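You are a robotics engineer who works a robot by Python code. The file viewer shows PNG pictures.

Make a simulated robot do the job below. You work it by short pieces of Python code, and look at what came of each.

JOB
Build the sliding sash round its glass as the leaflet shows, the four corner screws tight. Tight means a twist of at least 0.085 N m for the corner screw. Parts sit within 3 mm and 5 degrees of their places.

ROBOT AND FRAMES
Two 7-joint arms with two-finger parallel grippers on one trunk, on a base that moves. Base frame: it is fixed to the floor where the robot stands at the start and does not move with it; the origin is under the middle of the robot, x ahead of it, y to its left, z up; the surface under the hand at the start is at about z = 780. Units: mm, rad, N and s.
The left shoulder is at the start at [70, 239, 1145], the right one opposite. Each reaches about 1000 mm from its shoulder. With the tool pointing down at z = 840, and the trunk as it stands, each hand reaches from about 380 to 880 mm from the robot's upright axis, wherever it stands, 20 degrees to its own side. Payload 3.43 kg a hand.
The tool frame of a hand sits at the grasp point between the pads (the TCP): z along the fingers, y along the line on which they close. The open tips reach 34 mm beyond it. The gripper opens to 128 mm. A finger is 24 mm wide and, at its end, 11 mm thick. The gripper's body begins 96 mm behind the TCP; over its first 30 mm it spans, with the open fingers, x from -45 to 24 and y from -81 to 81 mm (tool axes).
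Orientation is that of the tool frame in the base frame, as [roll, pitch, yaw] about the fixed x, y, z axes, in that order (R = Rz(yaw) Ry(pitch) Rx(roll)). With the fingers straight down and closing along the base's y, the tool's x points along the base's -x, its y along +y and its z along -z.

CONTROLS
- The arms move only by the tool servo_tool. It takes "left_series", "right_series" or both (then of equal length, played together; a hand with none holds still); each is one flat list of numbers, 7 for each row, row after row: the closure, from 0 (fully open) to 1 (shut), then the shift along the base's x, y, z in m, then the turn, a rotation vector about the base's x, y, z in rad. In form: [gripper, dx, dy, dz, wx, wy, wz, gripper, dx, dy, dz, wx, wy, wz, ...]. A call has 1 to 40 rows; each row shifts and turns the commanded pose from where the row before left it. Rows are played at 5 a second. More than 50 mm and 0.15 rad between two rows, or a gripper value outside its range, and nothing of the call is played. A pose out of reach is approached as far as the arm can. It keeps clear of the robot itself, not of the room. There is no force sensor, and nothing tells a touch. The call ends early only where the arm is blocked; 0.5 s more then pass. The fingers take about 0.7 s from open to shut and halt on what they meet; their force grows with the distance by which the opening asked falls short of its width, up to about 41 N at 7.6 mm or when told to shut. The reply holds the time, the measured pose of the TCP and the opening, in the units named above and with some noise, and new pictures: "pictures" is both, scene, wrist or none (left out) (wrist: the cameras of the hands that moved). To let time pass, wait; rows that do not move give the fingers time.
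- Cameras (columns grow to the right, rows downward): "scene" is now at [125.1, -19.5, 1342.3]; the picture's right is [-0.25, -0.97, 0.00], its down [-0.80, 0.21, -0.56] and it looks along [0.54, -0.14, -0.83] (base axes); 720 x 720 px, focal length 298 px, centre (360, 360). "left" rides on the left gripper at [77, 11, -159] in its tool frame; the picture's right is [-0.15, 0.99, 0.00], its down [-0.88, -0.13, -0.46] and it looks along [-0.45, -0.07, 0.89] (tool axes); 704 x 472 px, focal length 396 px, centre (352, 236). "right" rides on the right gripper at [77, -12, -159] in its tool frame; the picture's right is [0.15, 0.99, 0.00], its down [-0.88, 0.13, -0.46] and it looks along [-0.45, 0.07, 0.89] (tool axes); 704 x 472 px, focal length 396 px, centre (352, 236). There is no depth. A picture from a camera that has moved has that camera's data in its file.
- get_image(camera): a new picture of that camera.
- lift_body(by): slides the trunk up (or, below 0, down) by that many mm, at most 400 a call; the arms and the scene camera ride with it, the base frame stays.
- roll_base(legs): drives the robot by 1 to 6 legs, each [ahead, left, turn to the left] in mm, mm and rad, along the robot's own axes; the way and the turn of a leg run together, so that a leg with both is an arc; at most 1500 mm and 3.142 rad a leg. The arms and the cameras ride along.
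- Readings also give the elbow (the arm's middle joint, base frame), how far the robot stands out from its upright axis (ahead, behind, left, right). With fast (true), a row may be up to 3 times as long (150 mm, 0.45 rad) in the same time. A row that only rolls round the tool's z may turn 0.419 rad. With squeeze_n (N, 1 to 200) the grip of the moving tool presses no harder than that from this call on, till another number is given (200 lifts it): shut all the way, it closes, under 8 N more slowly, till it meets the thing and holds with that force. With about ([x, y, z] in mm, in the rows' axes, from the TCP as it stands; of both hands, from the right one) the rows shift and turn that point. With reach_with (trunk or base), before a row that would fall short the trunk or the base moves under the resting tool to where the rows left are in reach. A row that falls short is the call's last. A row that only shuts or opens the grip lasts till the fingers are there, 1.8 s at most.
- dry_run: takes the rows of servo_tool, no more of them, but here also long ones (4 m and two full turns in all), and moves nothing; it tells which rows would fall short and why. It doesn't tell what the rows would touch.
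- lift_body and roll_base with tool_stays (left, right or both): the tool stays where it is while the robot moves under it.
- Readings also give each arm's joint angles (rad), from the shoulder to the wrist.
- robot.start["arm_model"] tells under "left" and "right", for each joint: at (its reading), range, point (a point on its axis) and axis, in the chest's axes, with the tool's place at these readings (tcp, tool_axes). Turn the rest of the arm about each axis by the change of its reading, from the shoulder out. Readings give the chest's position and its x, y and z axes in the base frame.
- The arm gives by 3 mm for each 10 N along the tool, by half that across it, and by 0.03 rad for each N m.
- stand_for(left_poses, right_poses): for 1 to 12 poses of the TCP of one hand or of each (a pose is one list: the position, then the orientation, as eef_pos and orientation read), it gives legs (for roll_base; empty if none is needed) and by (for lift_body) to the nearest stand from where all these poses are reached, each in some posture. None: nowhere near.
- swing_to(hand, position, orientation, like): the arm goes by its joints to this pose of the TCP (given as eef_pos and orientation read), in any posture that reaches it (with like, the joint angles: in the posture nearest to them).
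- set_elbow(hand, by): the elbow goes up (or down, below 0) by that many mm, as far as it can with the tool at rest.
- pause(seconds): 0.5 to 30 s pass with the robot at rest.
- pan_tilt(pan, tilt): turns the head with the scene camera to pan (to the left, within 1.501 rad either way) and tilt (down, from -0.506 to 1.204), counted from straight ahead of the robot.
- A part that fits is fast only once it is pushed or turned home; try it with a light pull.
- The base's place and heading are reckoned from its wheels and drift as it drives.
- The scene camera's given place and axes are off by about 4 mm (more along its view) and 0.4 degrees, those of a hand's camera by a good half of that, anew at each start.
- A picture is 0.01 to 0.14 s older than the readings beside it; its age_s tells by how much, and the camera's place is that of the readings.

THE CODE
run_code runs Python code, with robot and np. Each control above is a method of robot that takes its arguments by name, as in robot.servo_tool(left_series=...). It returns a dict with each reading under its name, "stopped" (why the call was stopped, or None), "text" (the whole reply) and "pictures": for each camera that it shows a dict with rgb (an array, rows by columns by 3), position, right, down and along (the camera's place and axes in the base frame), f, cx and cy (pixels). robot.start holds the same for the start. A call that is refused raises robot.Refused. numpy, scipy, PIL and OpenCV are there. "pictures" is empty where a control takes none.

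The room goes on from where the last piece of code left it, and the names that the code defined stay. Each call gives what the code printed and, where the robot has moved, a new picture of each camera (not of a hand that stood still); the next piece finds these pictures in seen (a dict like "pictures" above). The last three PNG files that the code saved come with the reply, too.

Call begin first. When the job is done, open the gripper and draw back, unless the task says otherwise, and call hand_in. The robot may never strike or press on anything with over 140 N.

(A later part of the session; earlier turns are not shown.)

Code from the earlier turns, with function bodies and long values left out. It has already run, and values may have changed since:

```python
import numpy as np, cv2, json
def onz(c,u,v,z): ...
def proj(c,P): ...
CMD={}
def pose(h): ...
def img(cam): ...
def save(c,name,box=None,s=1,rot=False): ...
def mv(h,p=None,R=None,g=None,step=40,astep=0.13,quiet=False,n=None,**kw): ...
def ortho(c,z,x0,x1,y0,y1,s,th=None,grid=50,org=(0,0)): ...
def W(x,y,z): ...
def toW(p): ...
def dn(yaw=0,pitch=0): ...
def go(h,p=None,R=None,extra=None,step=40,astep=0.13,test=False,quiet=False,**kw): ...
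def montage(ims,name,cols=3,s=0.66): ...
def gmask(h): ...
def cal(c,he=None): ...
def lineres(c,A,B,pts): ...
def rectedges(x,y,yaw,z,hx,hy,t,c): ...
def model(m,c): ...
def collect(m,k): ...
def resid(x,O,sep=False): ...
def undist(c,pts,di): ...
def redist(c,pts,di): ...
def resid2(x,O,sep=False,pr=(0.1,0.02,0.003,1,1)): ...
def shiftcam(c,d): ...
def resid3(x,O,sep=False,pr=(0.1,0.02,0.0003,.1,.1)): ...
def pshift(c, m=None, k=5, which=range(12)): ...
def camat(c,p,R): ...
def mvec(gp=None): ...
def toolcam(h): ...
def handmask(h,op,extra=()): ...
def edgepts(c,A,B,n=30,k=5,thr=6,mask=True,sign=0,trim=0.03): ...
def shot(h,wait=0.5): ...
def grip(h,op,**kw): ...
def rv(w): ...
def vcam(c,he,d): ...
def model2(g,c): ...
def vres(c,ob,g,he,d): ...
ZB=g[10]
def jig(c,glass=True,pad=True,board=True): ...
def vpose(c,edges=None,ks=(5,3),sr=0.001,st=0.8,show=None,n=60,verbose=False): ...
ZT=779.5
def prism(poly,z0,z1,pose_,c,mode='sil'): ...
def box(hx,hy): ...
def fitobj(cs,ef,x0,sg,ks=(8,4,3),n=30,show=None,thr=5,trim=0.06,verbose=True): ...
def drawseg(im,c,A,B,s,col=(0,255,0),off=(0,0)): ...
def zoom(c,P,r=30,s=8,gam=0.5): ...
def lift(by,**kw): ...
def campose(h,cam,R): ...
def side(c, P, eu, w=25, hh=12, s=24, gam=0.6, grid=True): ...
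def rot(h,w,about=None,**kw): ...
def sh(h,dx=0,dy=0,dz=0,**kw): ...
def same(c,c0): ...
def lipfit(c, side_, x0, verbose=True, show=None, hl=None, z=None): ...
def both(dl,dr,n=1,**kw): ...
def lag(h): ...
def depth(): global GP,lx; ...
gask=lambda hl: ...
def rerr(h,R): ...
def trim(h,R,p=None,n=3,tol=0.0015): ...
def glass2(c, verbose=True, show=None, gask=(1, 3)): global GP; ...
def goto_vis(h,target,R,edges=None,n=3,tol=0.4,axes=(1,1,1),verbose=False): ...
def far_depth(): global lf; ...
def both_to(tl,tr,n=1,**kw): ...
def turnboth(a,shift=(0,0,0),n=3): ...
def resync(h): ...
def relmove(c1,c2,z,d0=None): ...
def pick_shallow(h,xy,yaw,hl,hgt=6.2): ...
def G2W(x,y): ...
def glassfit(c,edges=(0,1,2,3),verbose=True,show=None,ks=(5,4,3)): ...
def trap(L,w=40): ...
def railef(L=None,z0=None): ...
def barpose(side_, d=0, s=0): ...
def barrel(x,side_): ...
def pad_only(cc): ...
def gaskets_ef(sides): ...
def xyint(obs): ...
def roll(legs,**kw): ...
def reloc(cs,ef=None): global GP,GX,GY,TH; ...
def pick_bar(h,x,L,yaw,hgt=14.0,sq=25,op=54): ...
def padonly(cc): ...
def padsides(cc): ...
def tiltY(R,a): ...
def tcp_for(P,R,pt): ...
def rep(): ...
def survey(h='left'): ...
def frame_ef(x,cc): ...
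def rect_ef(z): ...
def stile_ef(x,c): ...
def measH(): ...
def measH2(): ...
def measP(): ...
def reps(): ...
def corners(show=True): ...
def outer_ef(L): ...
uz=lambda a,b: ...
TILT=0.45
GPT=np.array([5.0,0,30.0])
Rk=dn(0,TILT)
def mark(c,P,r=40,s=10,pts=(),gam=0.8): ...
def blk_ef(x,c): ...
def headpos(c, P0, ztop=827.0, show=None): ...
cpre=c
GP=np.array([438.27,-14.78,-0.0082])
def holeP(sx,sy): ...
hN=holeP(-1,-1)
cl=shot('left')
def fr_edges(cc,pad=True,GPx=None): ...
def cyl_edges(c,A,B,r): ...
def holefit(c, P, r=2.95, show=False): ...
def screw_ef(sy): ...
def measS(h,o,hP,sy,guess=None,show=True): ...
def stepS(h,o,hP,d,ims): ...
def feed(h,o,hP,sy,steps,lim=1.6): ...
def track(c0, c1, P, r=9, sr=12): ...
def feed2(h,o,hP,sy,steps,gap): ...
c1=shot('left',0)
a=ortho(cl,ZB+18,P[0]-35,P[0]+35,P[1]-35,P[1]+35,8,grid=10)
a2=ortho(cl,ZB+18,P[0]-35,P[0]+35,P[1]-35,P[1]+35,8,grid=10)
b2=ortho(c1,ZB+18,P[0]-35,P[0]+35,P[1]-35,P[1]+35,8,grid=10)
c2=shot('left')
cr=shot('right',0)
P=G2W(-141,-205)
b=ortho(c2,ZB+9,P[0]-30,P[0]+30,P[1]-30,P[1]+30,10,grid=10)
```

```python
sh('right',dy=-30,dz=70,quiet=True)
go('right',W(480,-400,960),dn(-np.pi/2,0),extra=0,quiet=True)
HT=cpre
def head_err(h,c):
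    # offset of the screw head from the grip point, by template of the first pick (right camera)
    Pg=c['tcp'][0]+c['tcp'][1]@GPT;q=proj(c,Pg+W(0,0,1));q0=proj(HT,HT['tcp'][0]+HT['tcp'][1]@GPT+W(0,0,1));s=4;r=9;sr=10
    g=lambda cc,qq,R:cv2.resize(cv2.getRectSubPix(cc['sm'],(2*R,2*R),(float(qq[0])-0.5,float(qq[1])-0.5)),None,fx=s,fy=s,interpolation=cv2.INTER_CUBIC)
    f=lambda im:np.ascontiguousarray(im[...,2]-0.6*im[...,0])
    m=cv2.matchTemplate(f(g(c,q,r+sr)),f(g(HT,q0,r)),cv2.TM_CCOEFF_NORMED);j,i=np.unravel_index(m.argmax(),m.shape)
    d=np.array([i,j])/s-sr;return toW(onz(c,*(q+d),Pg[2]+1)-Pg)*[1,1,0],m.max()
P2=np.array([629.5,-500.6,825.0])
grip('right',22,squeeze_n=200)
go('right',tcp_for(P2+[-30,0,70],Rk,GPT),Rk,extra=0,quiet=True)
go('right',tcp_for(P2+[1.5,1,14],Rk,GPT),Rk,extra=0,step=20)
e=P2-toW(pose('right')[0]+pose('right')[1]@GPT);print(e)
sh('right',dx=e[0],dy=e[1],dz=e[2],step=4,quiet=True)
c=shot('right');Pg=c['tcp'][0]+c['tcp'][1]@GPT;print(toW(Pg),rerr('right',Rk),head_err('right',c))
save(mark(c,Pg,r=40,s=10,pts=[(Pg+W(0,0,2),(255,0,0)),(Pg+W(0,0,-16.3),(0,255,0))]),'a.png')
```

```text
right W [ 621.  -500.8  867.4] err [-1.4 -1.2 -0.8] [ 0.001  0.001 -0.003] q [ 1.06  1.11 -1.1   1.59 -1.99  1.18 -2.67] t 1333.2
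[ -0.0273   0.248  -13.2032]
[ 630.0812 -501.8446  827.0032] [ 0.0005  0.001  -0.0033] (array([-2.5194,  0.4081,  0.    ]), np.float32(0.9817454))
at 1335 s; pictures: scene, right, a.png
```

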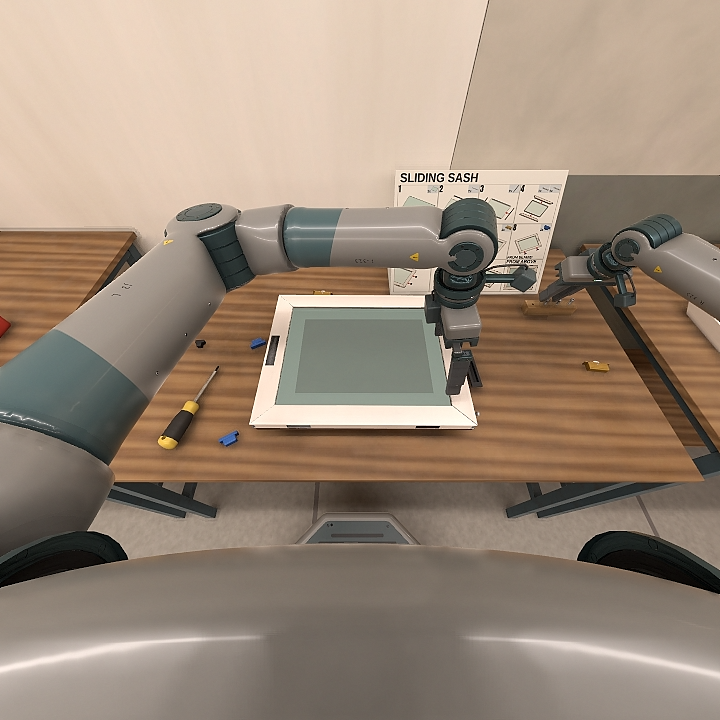

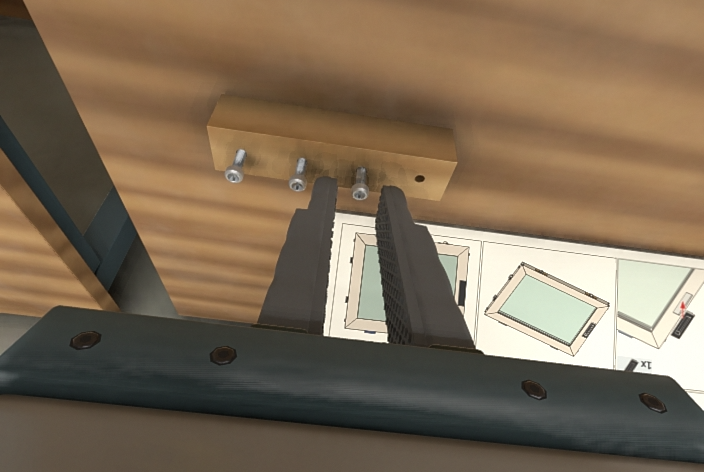

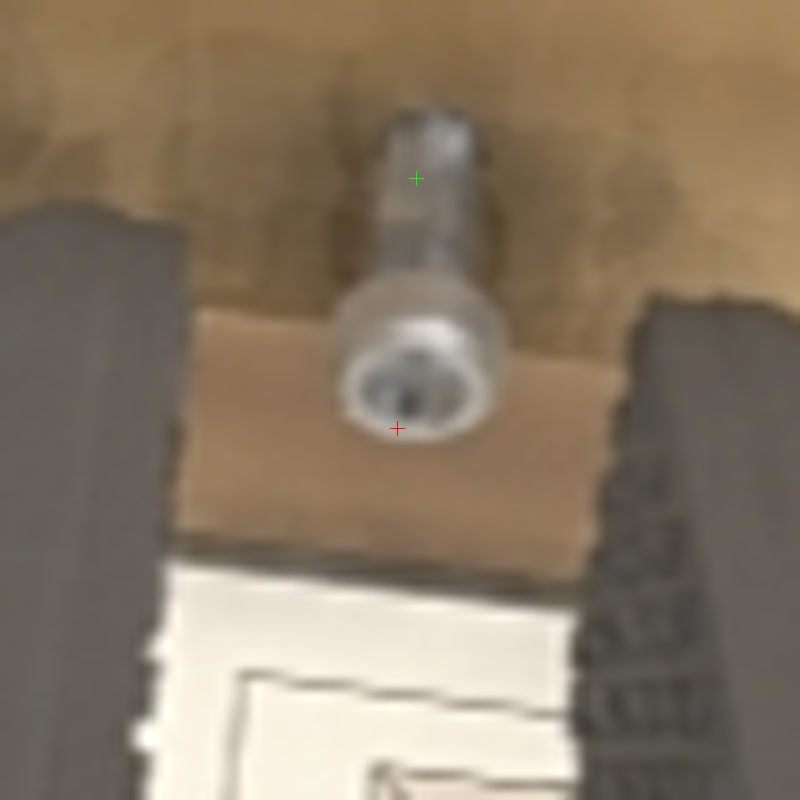

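```python
sh('right',dx=-0.3,dy=0.5,dz=-2,quiet=True)
c=shot('right');Pg=c['tcp'][0]+c['tcp'][1]@GPT;e,q=head_err('right',c);print(toW(Pg),e,q)
assert np.abs(e).max()<1.2
print(grip('right',0,squeeze_n=18))
Rp=pose('right')[1];sT=Rp.T@np.array([0,0,-1.]);dRs=Rk.T@Rp;TIPT=GPT+37.5*sT
sh('right',dz=12,step=4,quiet=True);sh('right',dz=30,step=7,quiet=True)
c=shot('right');Pg=c['tcp'][0]+c['tcp'][1]@GPT;print(toW(Pg),c['open'])
save(mark(c,Pg+W(0,0,-14),r=50,s=6,pts=[(Pg+W(0,0,-k),(0,255,0)) for k in (-2,10,20,30,40)]),'b.png')
sh('right',dx=-60,dz=50,quiet=True)
go('right',W(520,-420,960),dn(-np.pi/2,0),extra=0,quiet=True)
Ri=dn(-np.pi/2+GP[2],TILT-np.pi/2)@dRs
hF=holeP(1,-1)
go('right',tcp_for(hF+[-20,-50,70],Ri,TIPT),Ri,extra=0)
go('right',tcp_for(hF+[0,-15,0],Ri,TIPT),Ri,extra=0,step=20)
go('left',W(hF[0]-100,hF[1]+50,925),dn(np.pi/2,-0.15),extra=0)
e,ch,co_=measS('right','left',hF,-1)
```

```text
[ 629.0418 -500.9674  824.8032] [-0.4681  0.4489  0.    ] 0.98158336
8.1
[ 629.1448 -500.5056  867.1696] 8.1
right W [ 554.2 -343.5  926.6] err [-2.7 -1.  -0.3] [ 0.005  0.002 -0.004] q [ 0.85  0.97 -0.75  1.32 -0.88  1.44 -1.42] t 1347.0
right W [ 575.7 -307.   857.5] err [-1.2  0.5  0.6] [0.    0.004 0.   ] q [ 0.82  0.85 -0.78  1.21 -0.95  1.4  -1.5 ] t 1348.4
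left W [ 478.9 -174.8  926.6] err [1.3 1.  1.6] [ 0.003  0.01  -0.001] q [ 1.45 -0.03 -1.44  1.5  -1.69  1.55 -0.06] t 1349.5
tip-hole [ -2.05 -13.81   1.77] ang [ 0.023 -0.002] tcp-based [ -2.66 -16.73   1.69] lag [-1.3  0.3  0.7]
at 1350 s; pictures: scene, right, left, b.png, a.png
```

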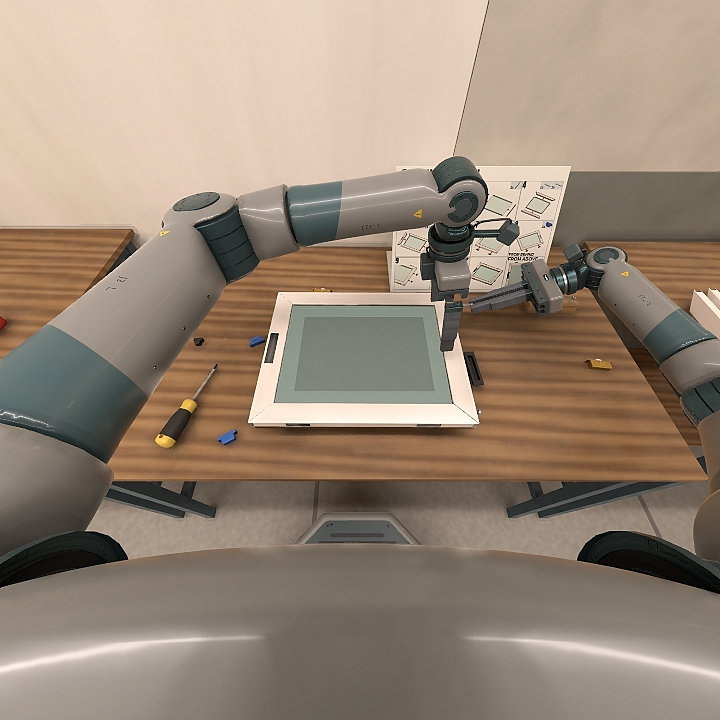

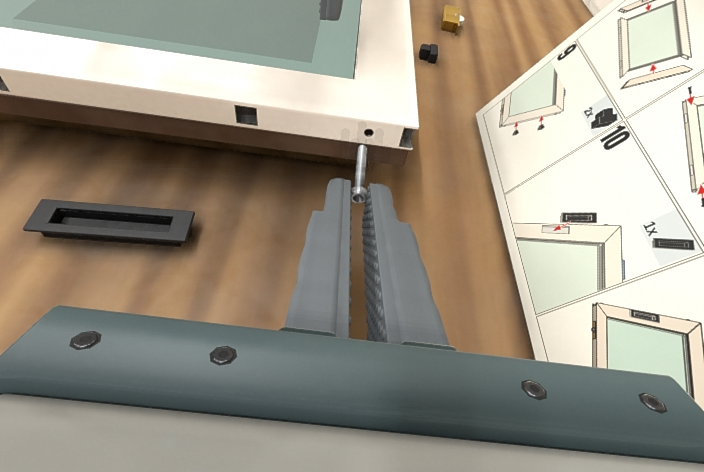

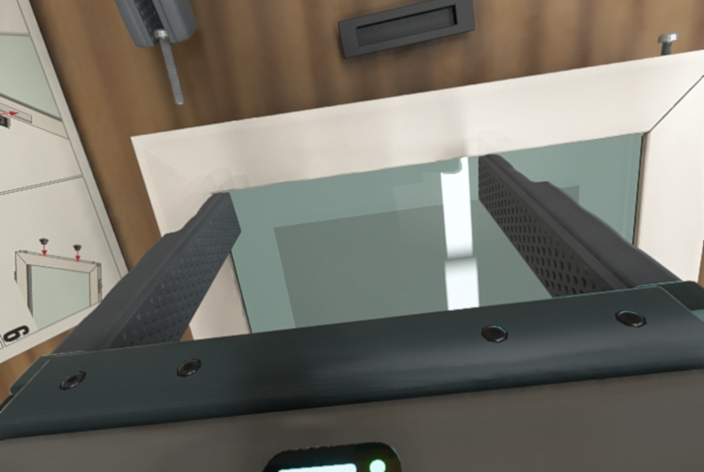

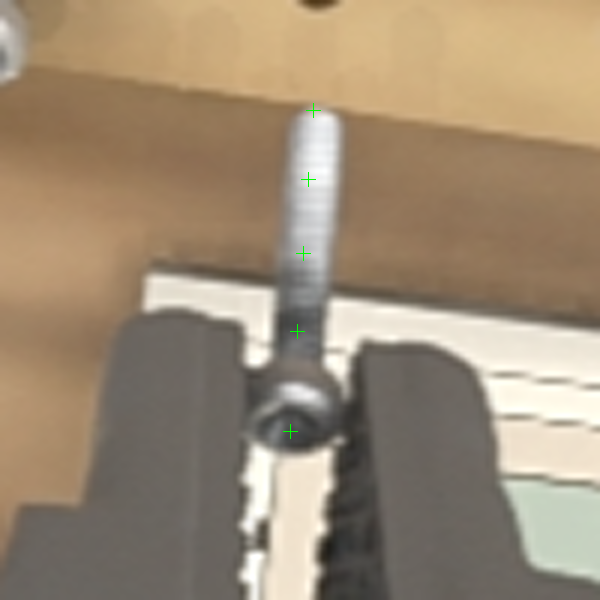

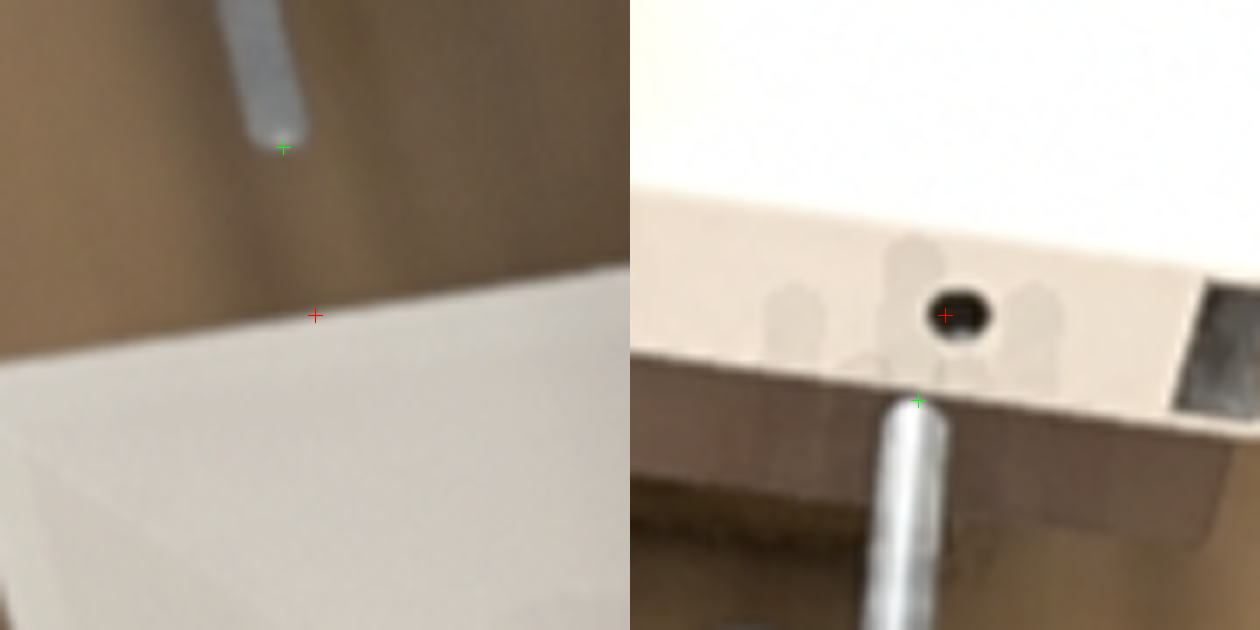

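```python
print(holefit(ch,hF))
def turn_about(h,pt,w,d=(0,0,0),**kw):
    p,R=CMD[h];R2=rv(W(*w))@R;return mv(h,p+R@pt-R2@pt+W(*d),R2,**kw)
turn_about('right',TIPT,(0,0,0.011),(3.0,10.5,-1.3),step=6,quiet=True)
e,ch,co_=measS('right','left',hF,-1)
```

```text
(array([1.1867, 0.2047]), np.float64(2.728057817125639))
tip-hole [ 1.22 -3.35 -0.38] ang [ 0.017 -0.003] tcp-based [ 0.48 -6.39  0.4 ] lag [-2.6  0.8  0.5]
at 1351 s; pictures: scene, right, a.png
```

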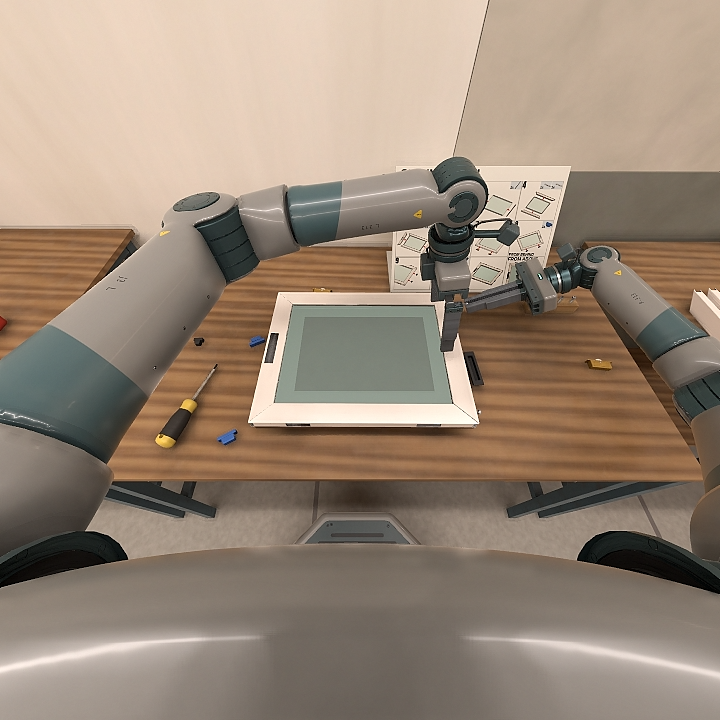

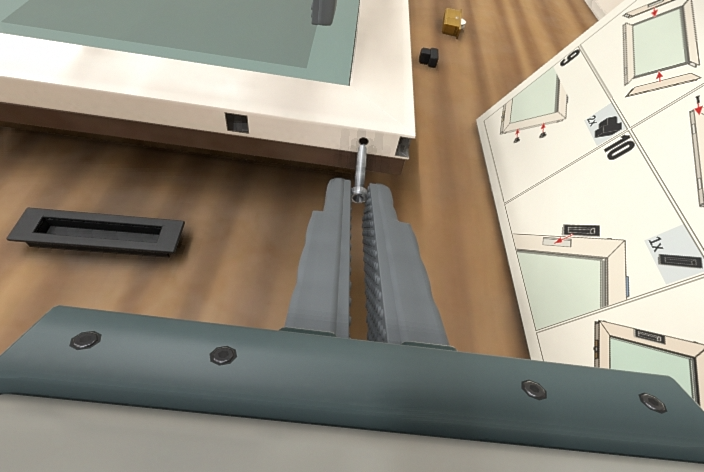

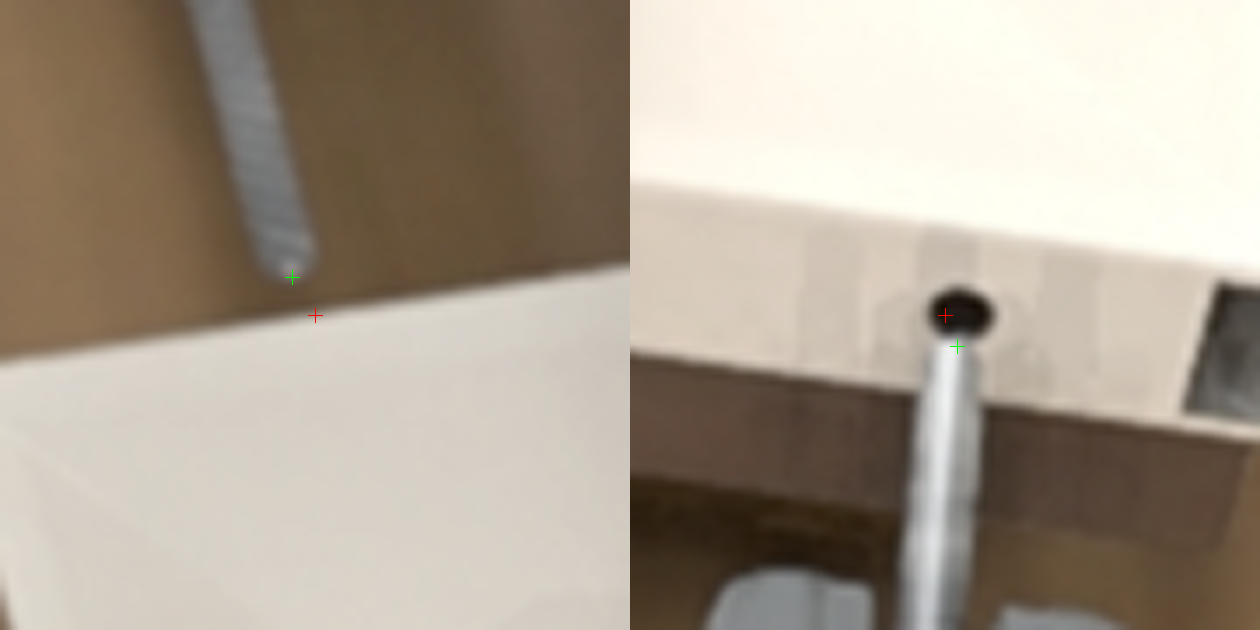

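```python
ims=[]
stepS('right','left',hF,(0.1,2.2,0.6),ims)
stepS('right','left',hF,(0,2.0,0),ims)
stepS('right','left',hF,(0,2.0,0),ims)
save(np.hstack(ims),'a.png')
```

```text
tip(tcp) [ 0.79 -3.17  0.4 ] lag [-1.6  0.3  0.8] rot [-0.002  0.005 -0.002] open 8.1 other d [-1.35 -0.43 -0.06]
tip(tcp) [ 0.84 -1.38  0.21] lag [-0.9  0.8 -0.4] rot [-0.002  0.005 -0.002] open 8.1 other d [-1.35 -0.41  0.06]
tip(tcp) [ 0.83 -0.34  0.9 ] lag [-1.6  0.4  0.4] rot [-0.002  0.005 -0.002] open 8.1 other d [-1.32 -0.44 -0.15]
at 1355 s; pictures: scene, right, a.png
```

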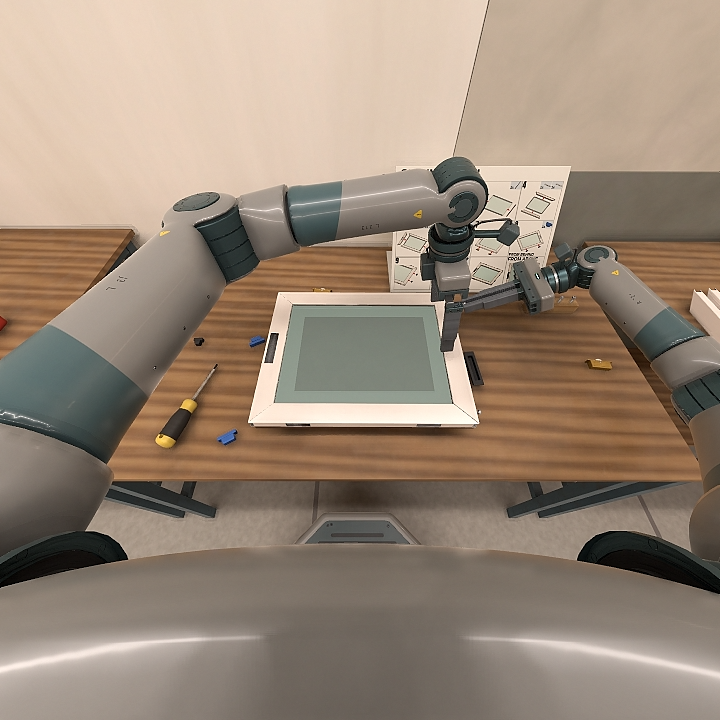

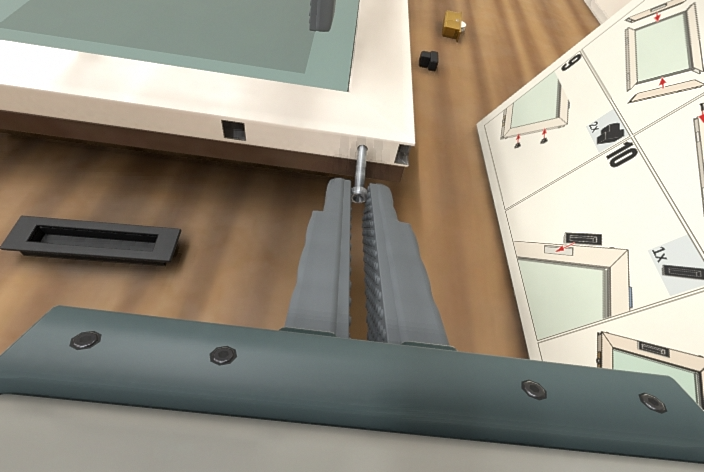

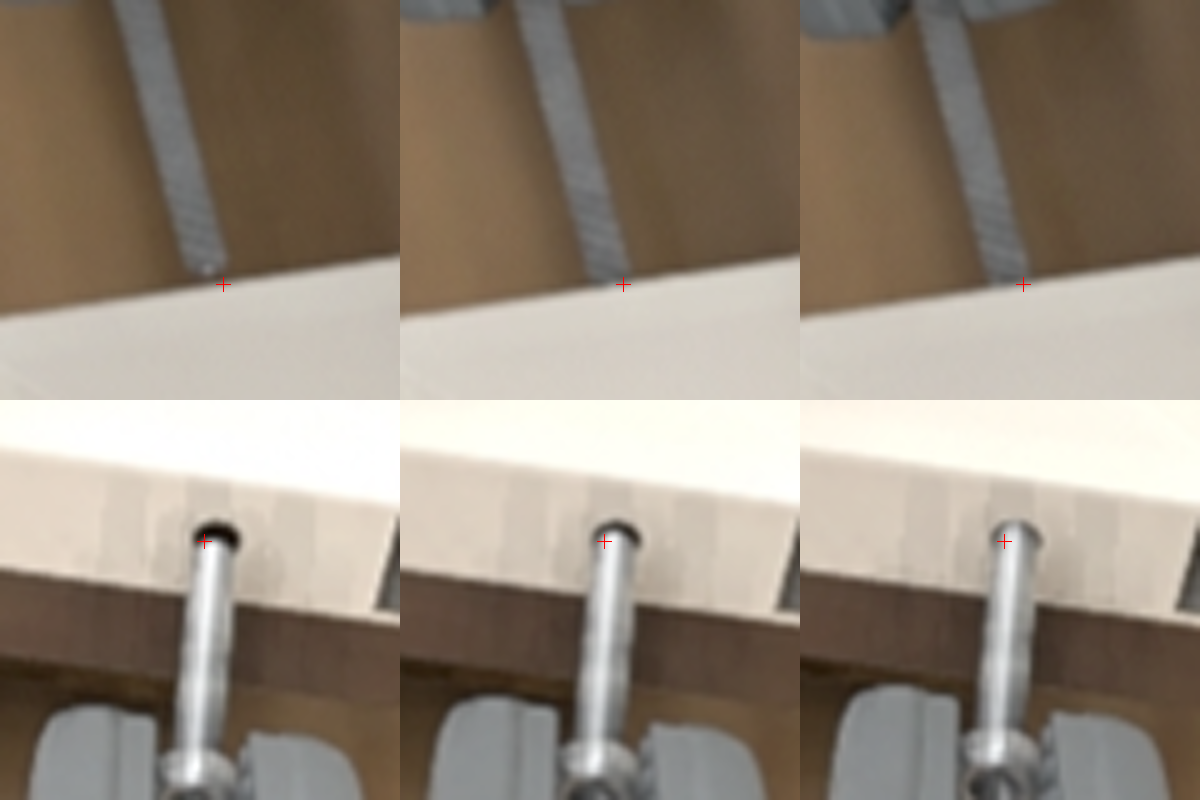

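```python
gap=feed2('right','left',hF+[1.2,0,0],-1,[4,4,4,4,3,2,1.5,1.5,1.2,1.2,1.2],33.0)
```

```text
gap 29.63 adv 3.37 of 4 dx 0.44 1.0 lag [-1.5 -1.6  1.4] rot [-0.001  0.005 -0.004] open 8.1 frame [-0.01 -0.01 -0.07]
gap 25.38 adv 4.25 of 4 dx 0.4 0.99 lag [-0.8 -0.6  0.8] rot [-0.001  0.004 -0.005] open 8.1 frame [ 0.05 -0.01 -0.16]
gap 20.85 adv 4.53 of 4 dx -0.15 1.0 lag [-2.5  1.6  0.6] rot [-0.001  0.004 -0.004] open 8.1 frame [ 0.04 -0.02 -0.08]
gap 17.52 adv 3.33 of 4 dx 0.56 1.0 lag [-1.  -1.1  1.3] rot [-0.003  0.004 -0.004] open 8.1 frame [ 0.03 -0.01 -0.07]
gap 14.51 adv 3.01 of 3 dx -0.02 0.99 lag [-0.8  0.9 -1.1] rot [-0.003  0.004 -0.005] open 8.1 frame [ 0.01 -0.02 -0.11]
gap 12.33 adv 2.18 of 2 dx -0.12 1.0 lag [-1.7  0.4  0.3] rot [-0.003  0.004 -0.004] open 8.1 frame [ 0.04 -0.02 -0.22]
gap 10.34 adv 1.99 of 1.5 dx -0.66 0.99 lag [-2.7  1.1 -0.5] rot [-0.003  0.004 -0.005] open 8.1 frame [ 0.06 -0.02 -0.24]
gap 9.15 adv 1.18 of 1.5 dx -0.11 1.0 lag [-2.2 -0.5  0.8] rot [-0.001  0.004 -0.005] open 8.1 frame [ 0.04 -0.01 -0.11]
gap 7.97 adv 1.19 of 1.2 dx -0.11 0.99 lag [-2.1 -0.3 -1.5] rot [-0.003  0.004 -0.005] open 8.1 frame [ 0.04 -0.01 -0.13]
gap 6.84 adv 1.12 of 1.2 dx 0.34 1.0 lag [-1.9 -0.1  0.7] rot [-0.003  0.004 -0.005] open 8.1 frame [ 0.05 -0.01 -0.1 ]
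gap 4.94 adv 1.9 of 1.2 dx 0.1 0.99 lag [-0.3 -0.1  1. ] rot [-0.002  0.004 -0.005] open 8.1 frame [-0.13 -0.28 -0.09]
stop
at 1367 s; pictures: scene, right, a.png
```

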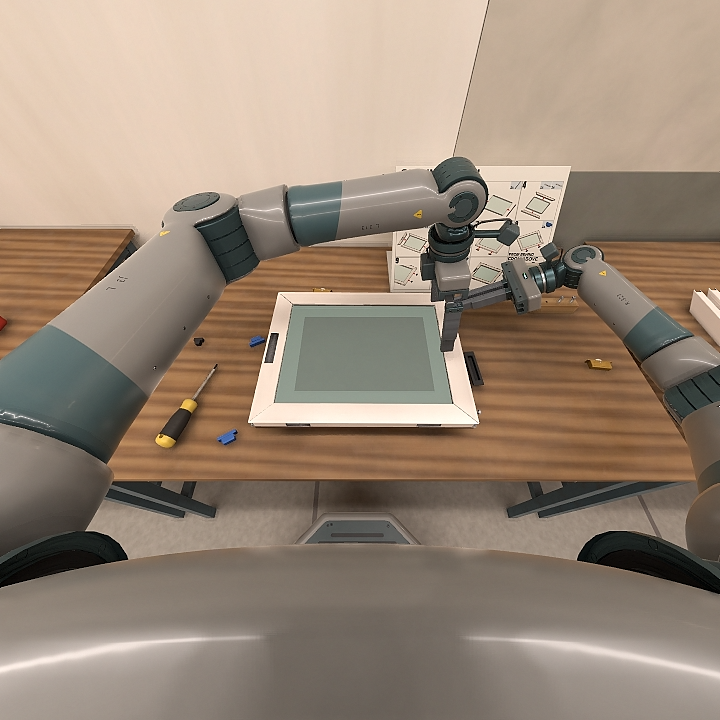

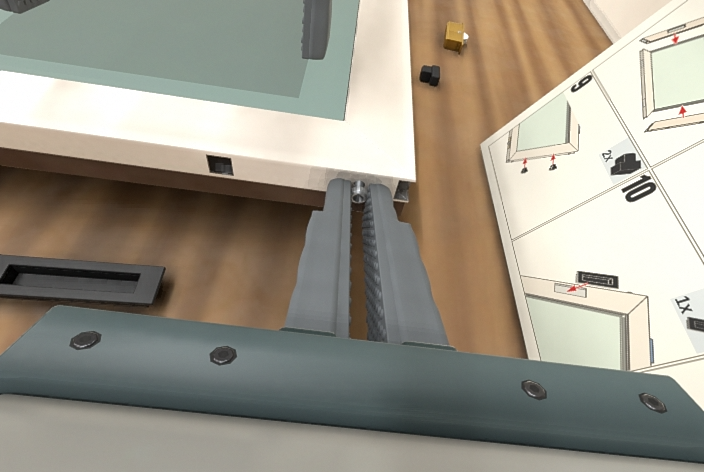

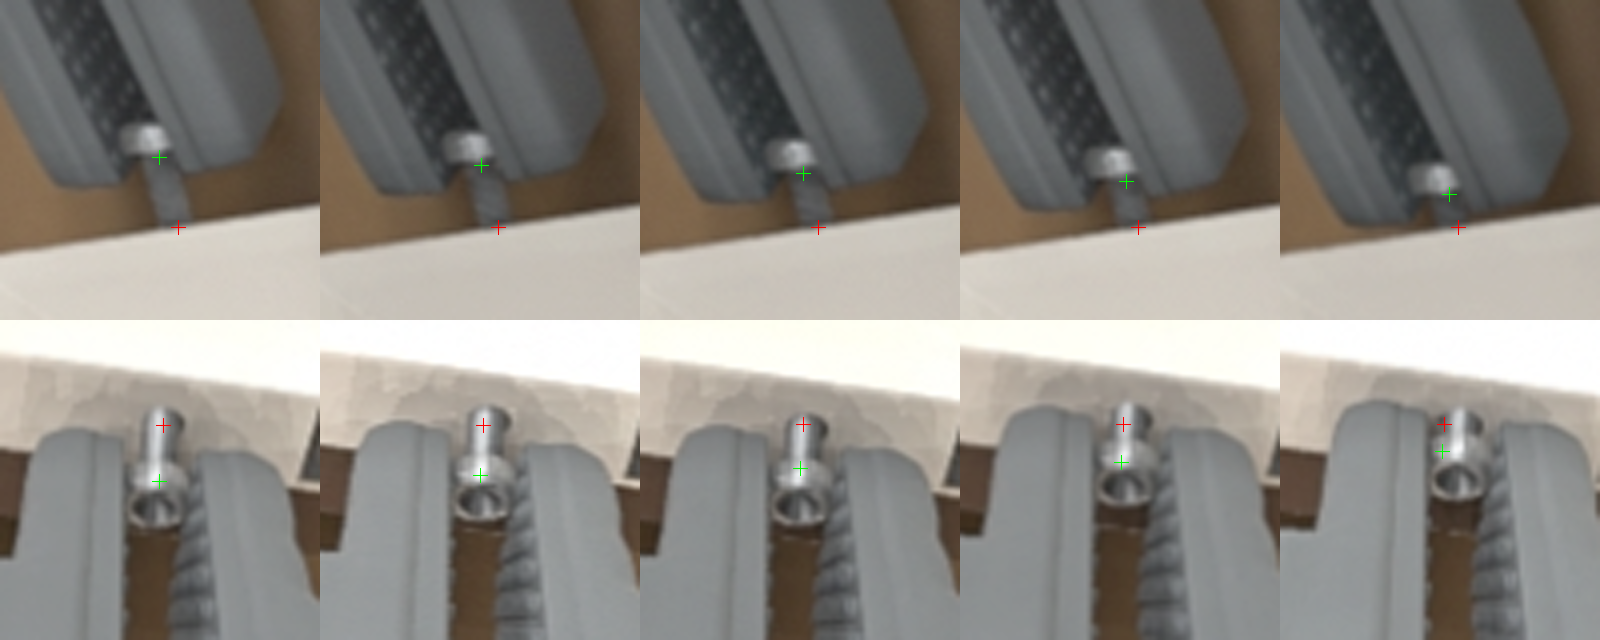

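```python
grip('right',18,squeeze_n=200);sh('right',dy=-25,step=8,quiet=True)
c2=vpose(shot('left'),padonly);cr=shot('right',0)
ims=[]
for sx in (1,-1):
    P=G2W(141*sx,-205);ims.append(ortho(c2,ZB+9,P[0]-30,P[0]+30,P[1]-30,P[1]+30,9,grid=10))
save(np.hstack(ims+[mark(cr,W(*hF),r=30,s=9)]),'a.png')
```

```text
at 1369 s; pictures: scene, right, a.png
```

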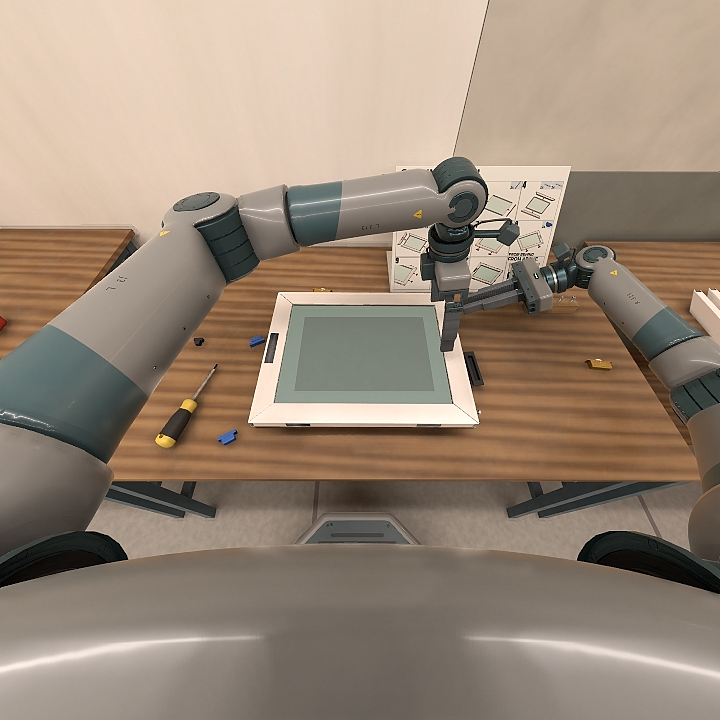

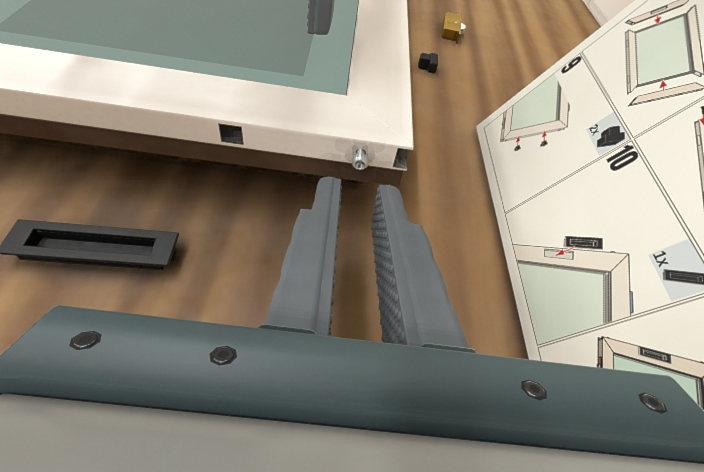

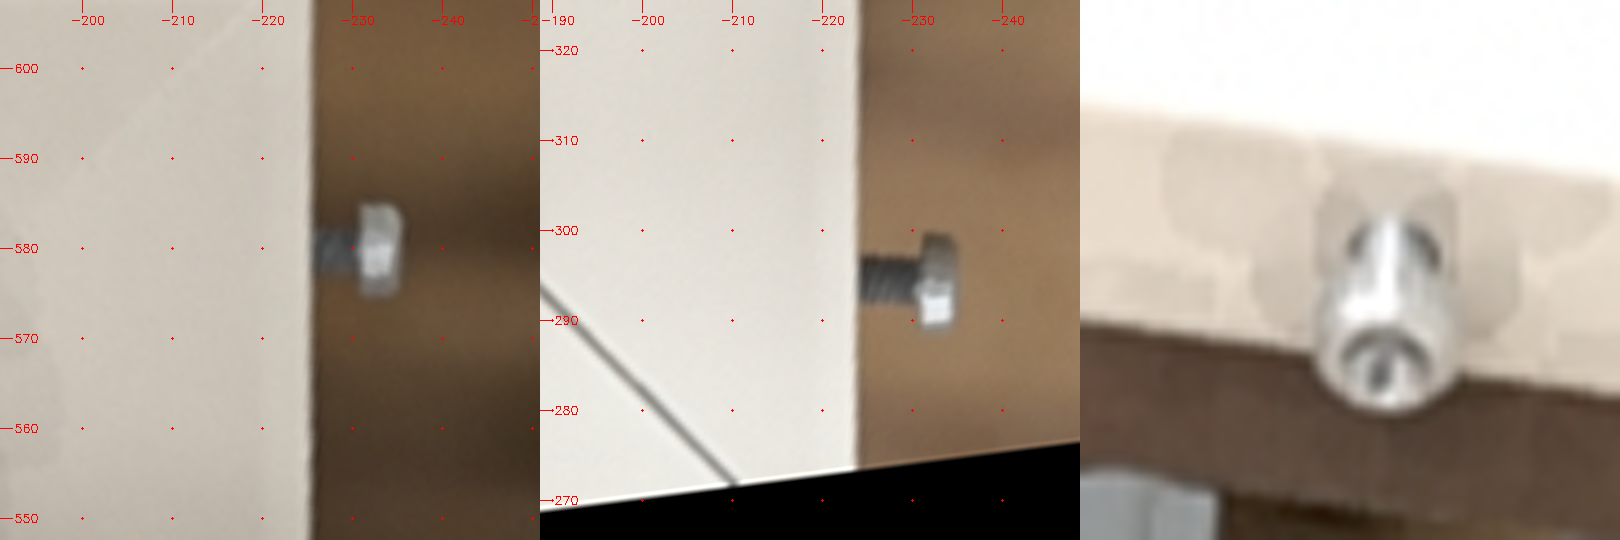

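```python
sh('right',dx=-30,dy=-30,dz=80,quiet=True)
go('left',W(440,100,1000),dn(np.pi/2),extra=0,quiet=True)
go('right',W(430,-400,980),dn(-1.57),extra=0,quiet=True)
go('right',W(400,-380,1000),dn(-3.0),extra=0,quiet=True)
go('right',W(400,-350,1000),dn(-4.3,0.1),extra=0,quiet=True)
p,R=campose('right',W(*(hN+[0,-65,0])),dn(np.pi/2+GP[2],1.4))
go('right',p+W(0,-120,90),R,extra=0,quiet=True);go('right',p+W(0,-60,0),R,extra=0,step=25,quiet=True);go('right',p,R,extra=0,step=15)
c=shot('right');print(toW(c['position'])-hN)
a=side(c,hN+[0,-10.7,0],(1,0,0),w=7,hh=7,s=50,gam=0.7,grid=False)
sh('right',dx=18,quiet=True);c2=shot('right')
b=side(c2,hN+[0,-10.7,0],(1,0,0),w=7,hh=7,s=50,gam=0.7,grid=False)
save(np.hstack([a,b]),'a.png')
```

```text
right W [ 282.7 -118.   899.8] err [-0.4 -0.2  2.1] [-0.001 -0.    -0.004] q [ 0.71  1.22 -1.38  2.3  -0.48  0.42  1.31] t 1386.4
[ -0.8568 -65.0368   2.3355]
at 1388 s; pictures: scene, right, left, a.png
```

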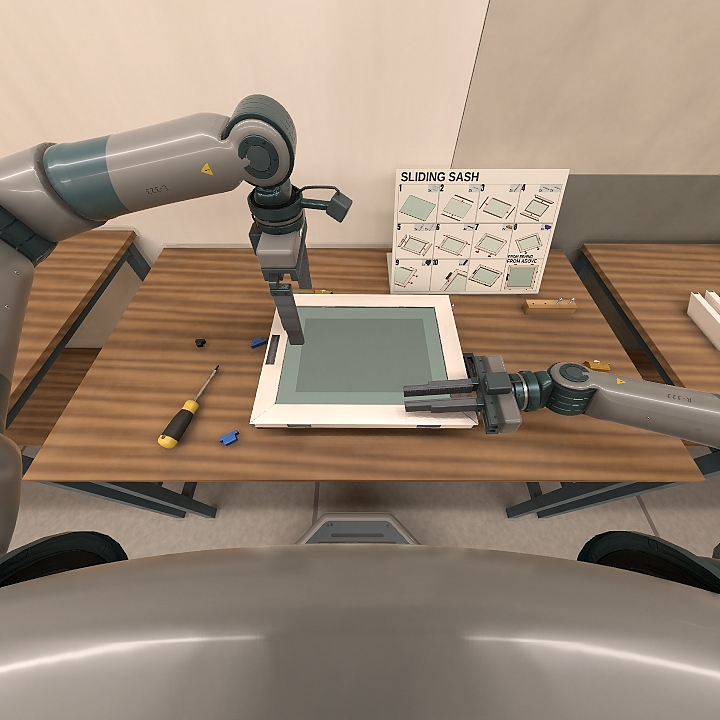

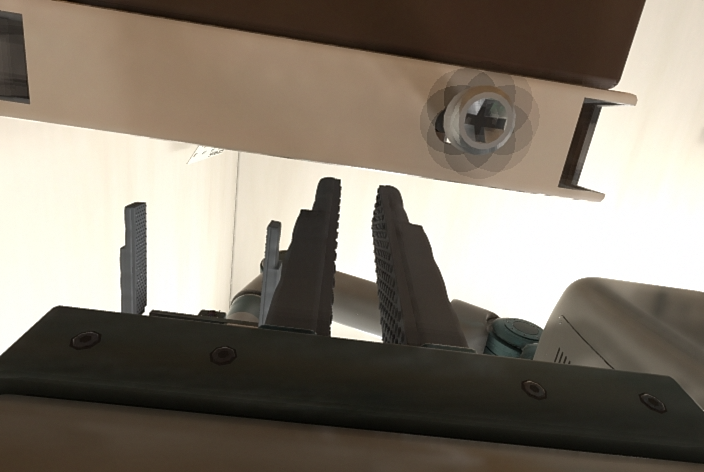

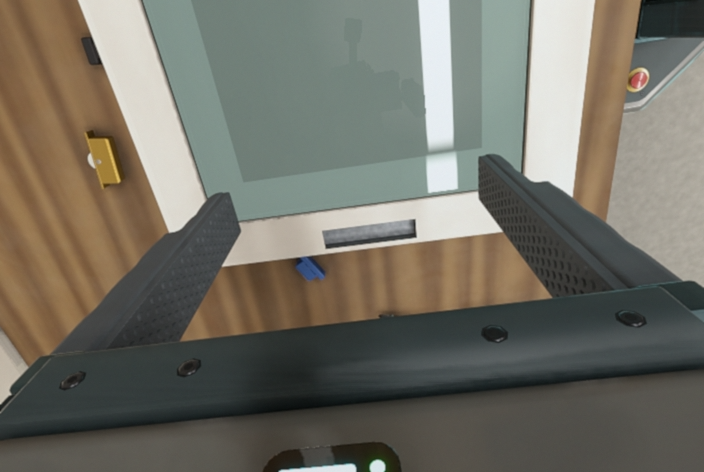

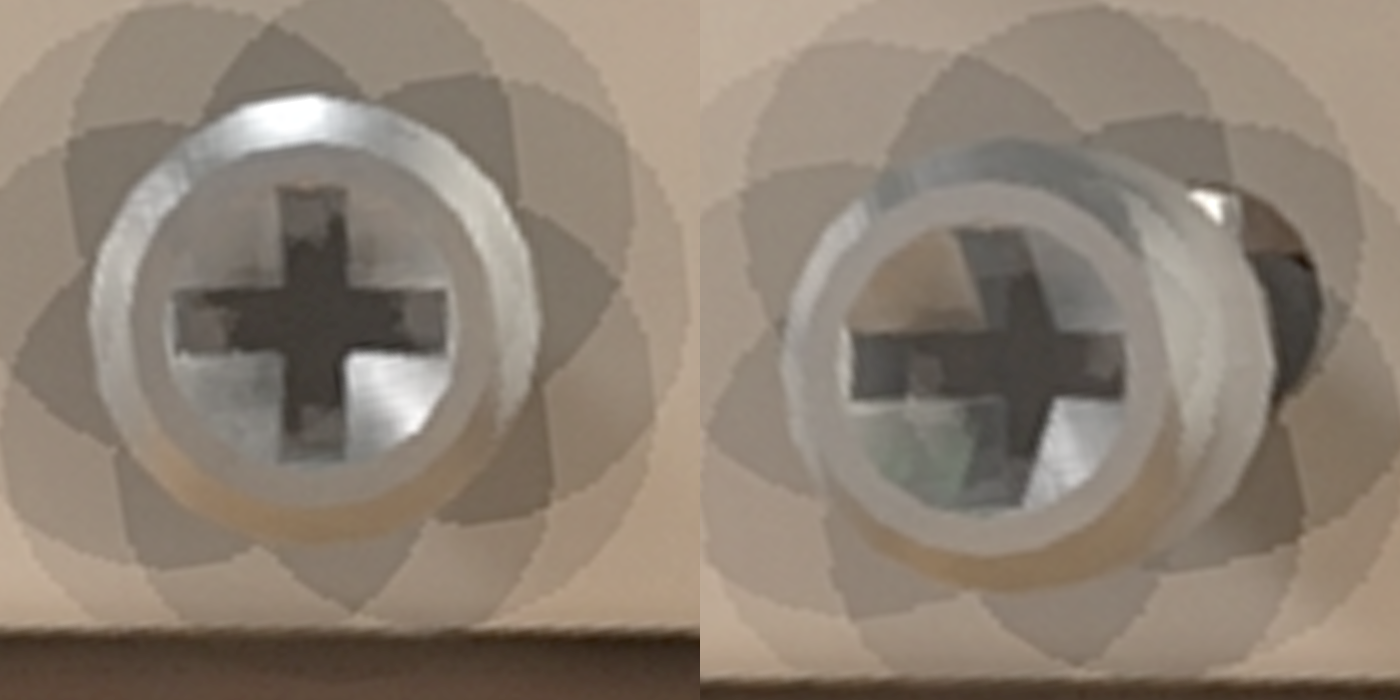

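```python
sh('right',dy=-110,step=25,quiet=True);sh('right',dy=-40,dz=100,quiet=True)
go('right',W(400,-350,1000),dn(-4.3,0.1),extra=0,quiet=True)
go('right',W(400,-380,1000),dn(-3.0),extra=0,quiet=True)
go('right',W(430,-420,980),dn(-1.5),extra=0,quiet=True)
DC=[]
for (x_,y_,z_,yw,pt) in [(350,350,900,np.pi/2,0),(350,400,880,np.pi/2,0.5),(340,365,900,np.pi,0)]:
    go('left',W(x_,y_,z_+60),dn(yw,pt),extra=0,quiet=True);go('left',W(x_,y_,z_),dn(yw,pt),extra=0,quiet=True);DC.append(shot('left'))
save(np.vstack([ortho(c,ZT+13,230,470,310,420,5,grid=20)[::1].transpose(1,0,2)[::-1] for c in DC[:2]]),'a.png')
montage(DC,'b.png',cols=2,s=1)
```

```text
at 1411 s; pictures: scene, right, left, a.png, b.png
```

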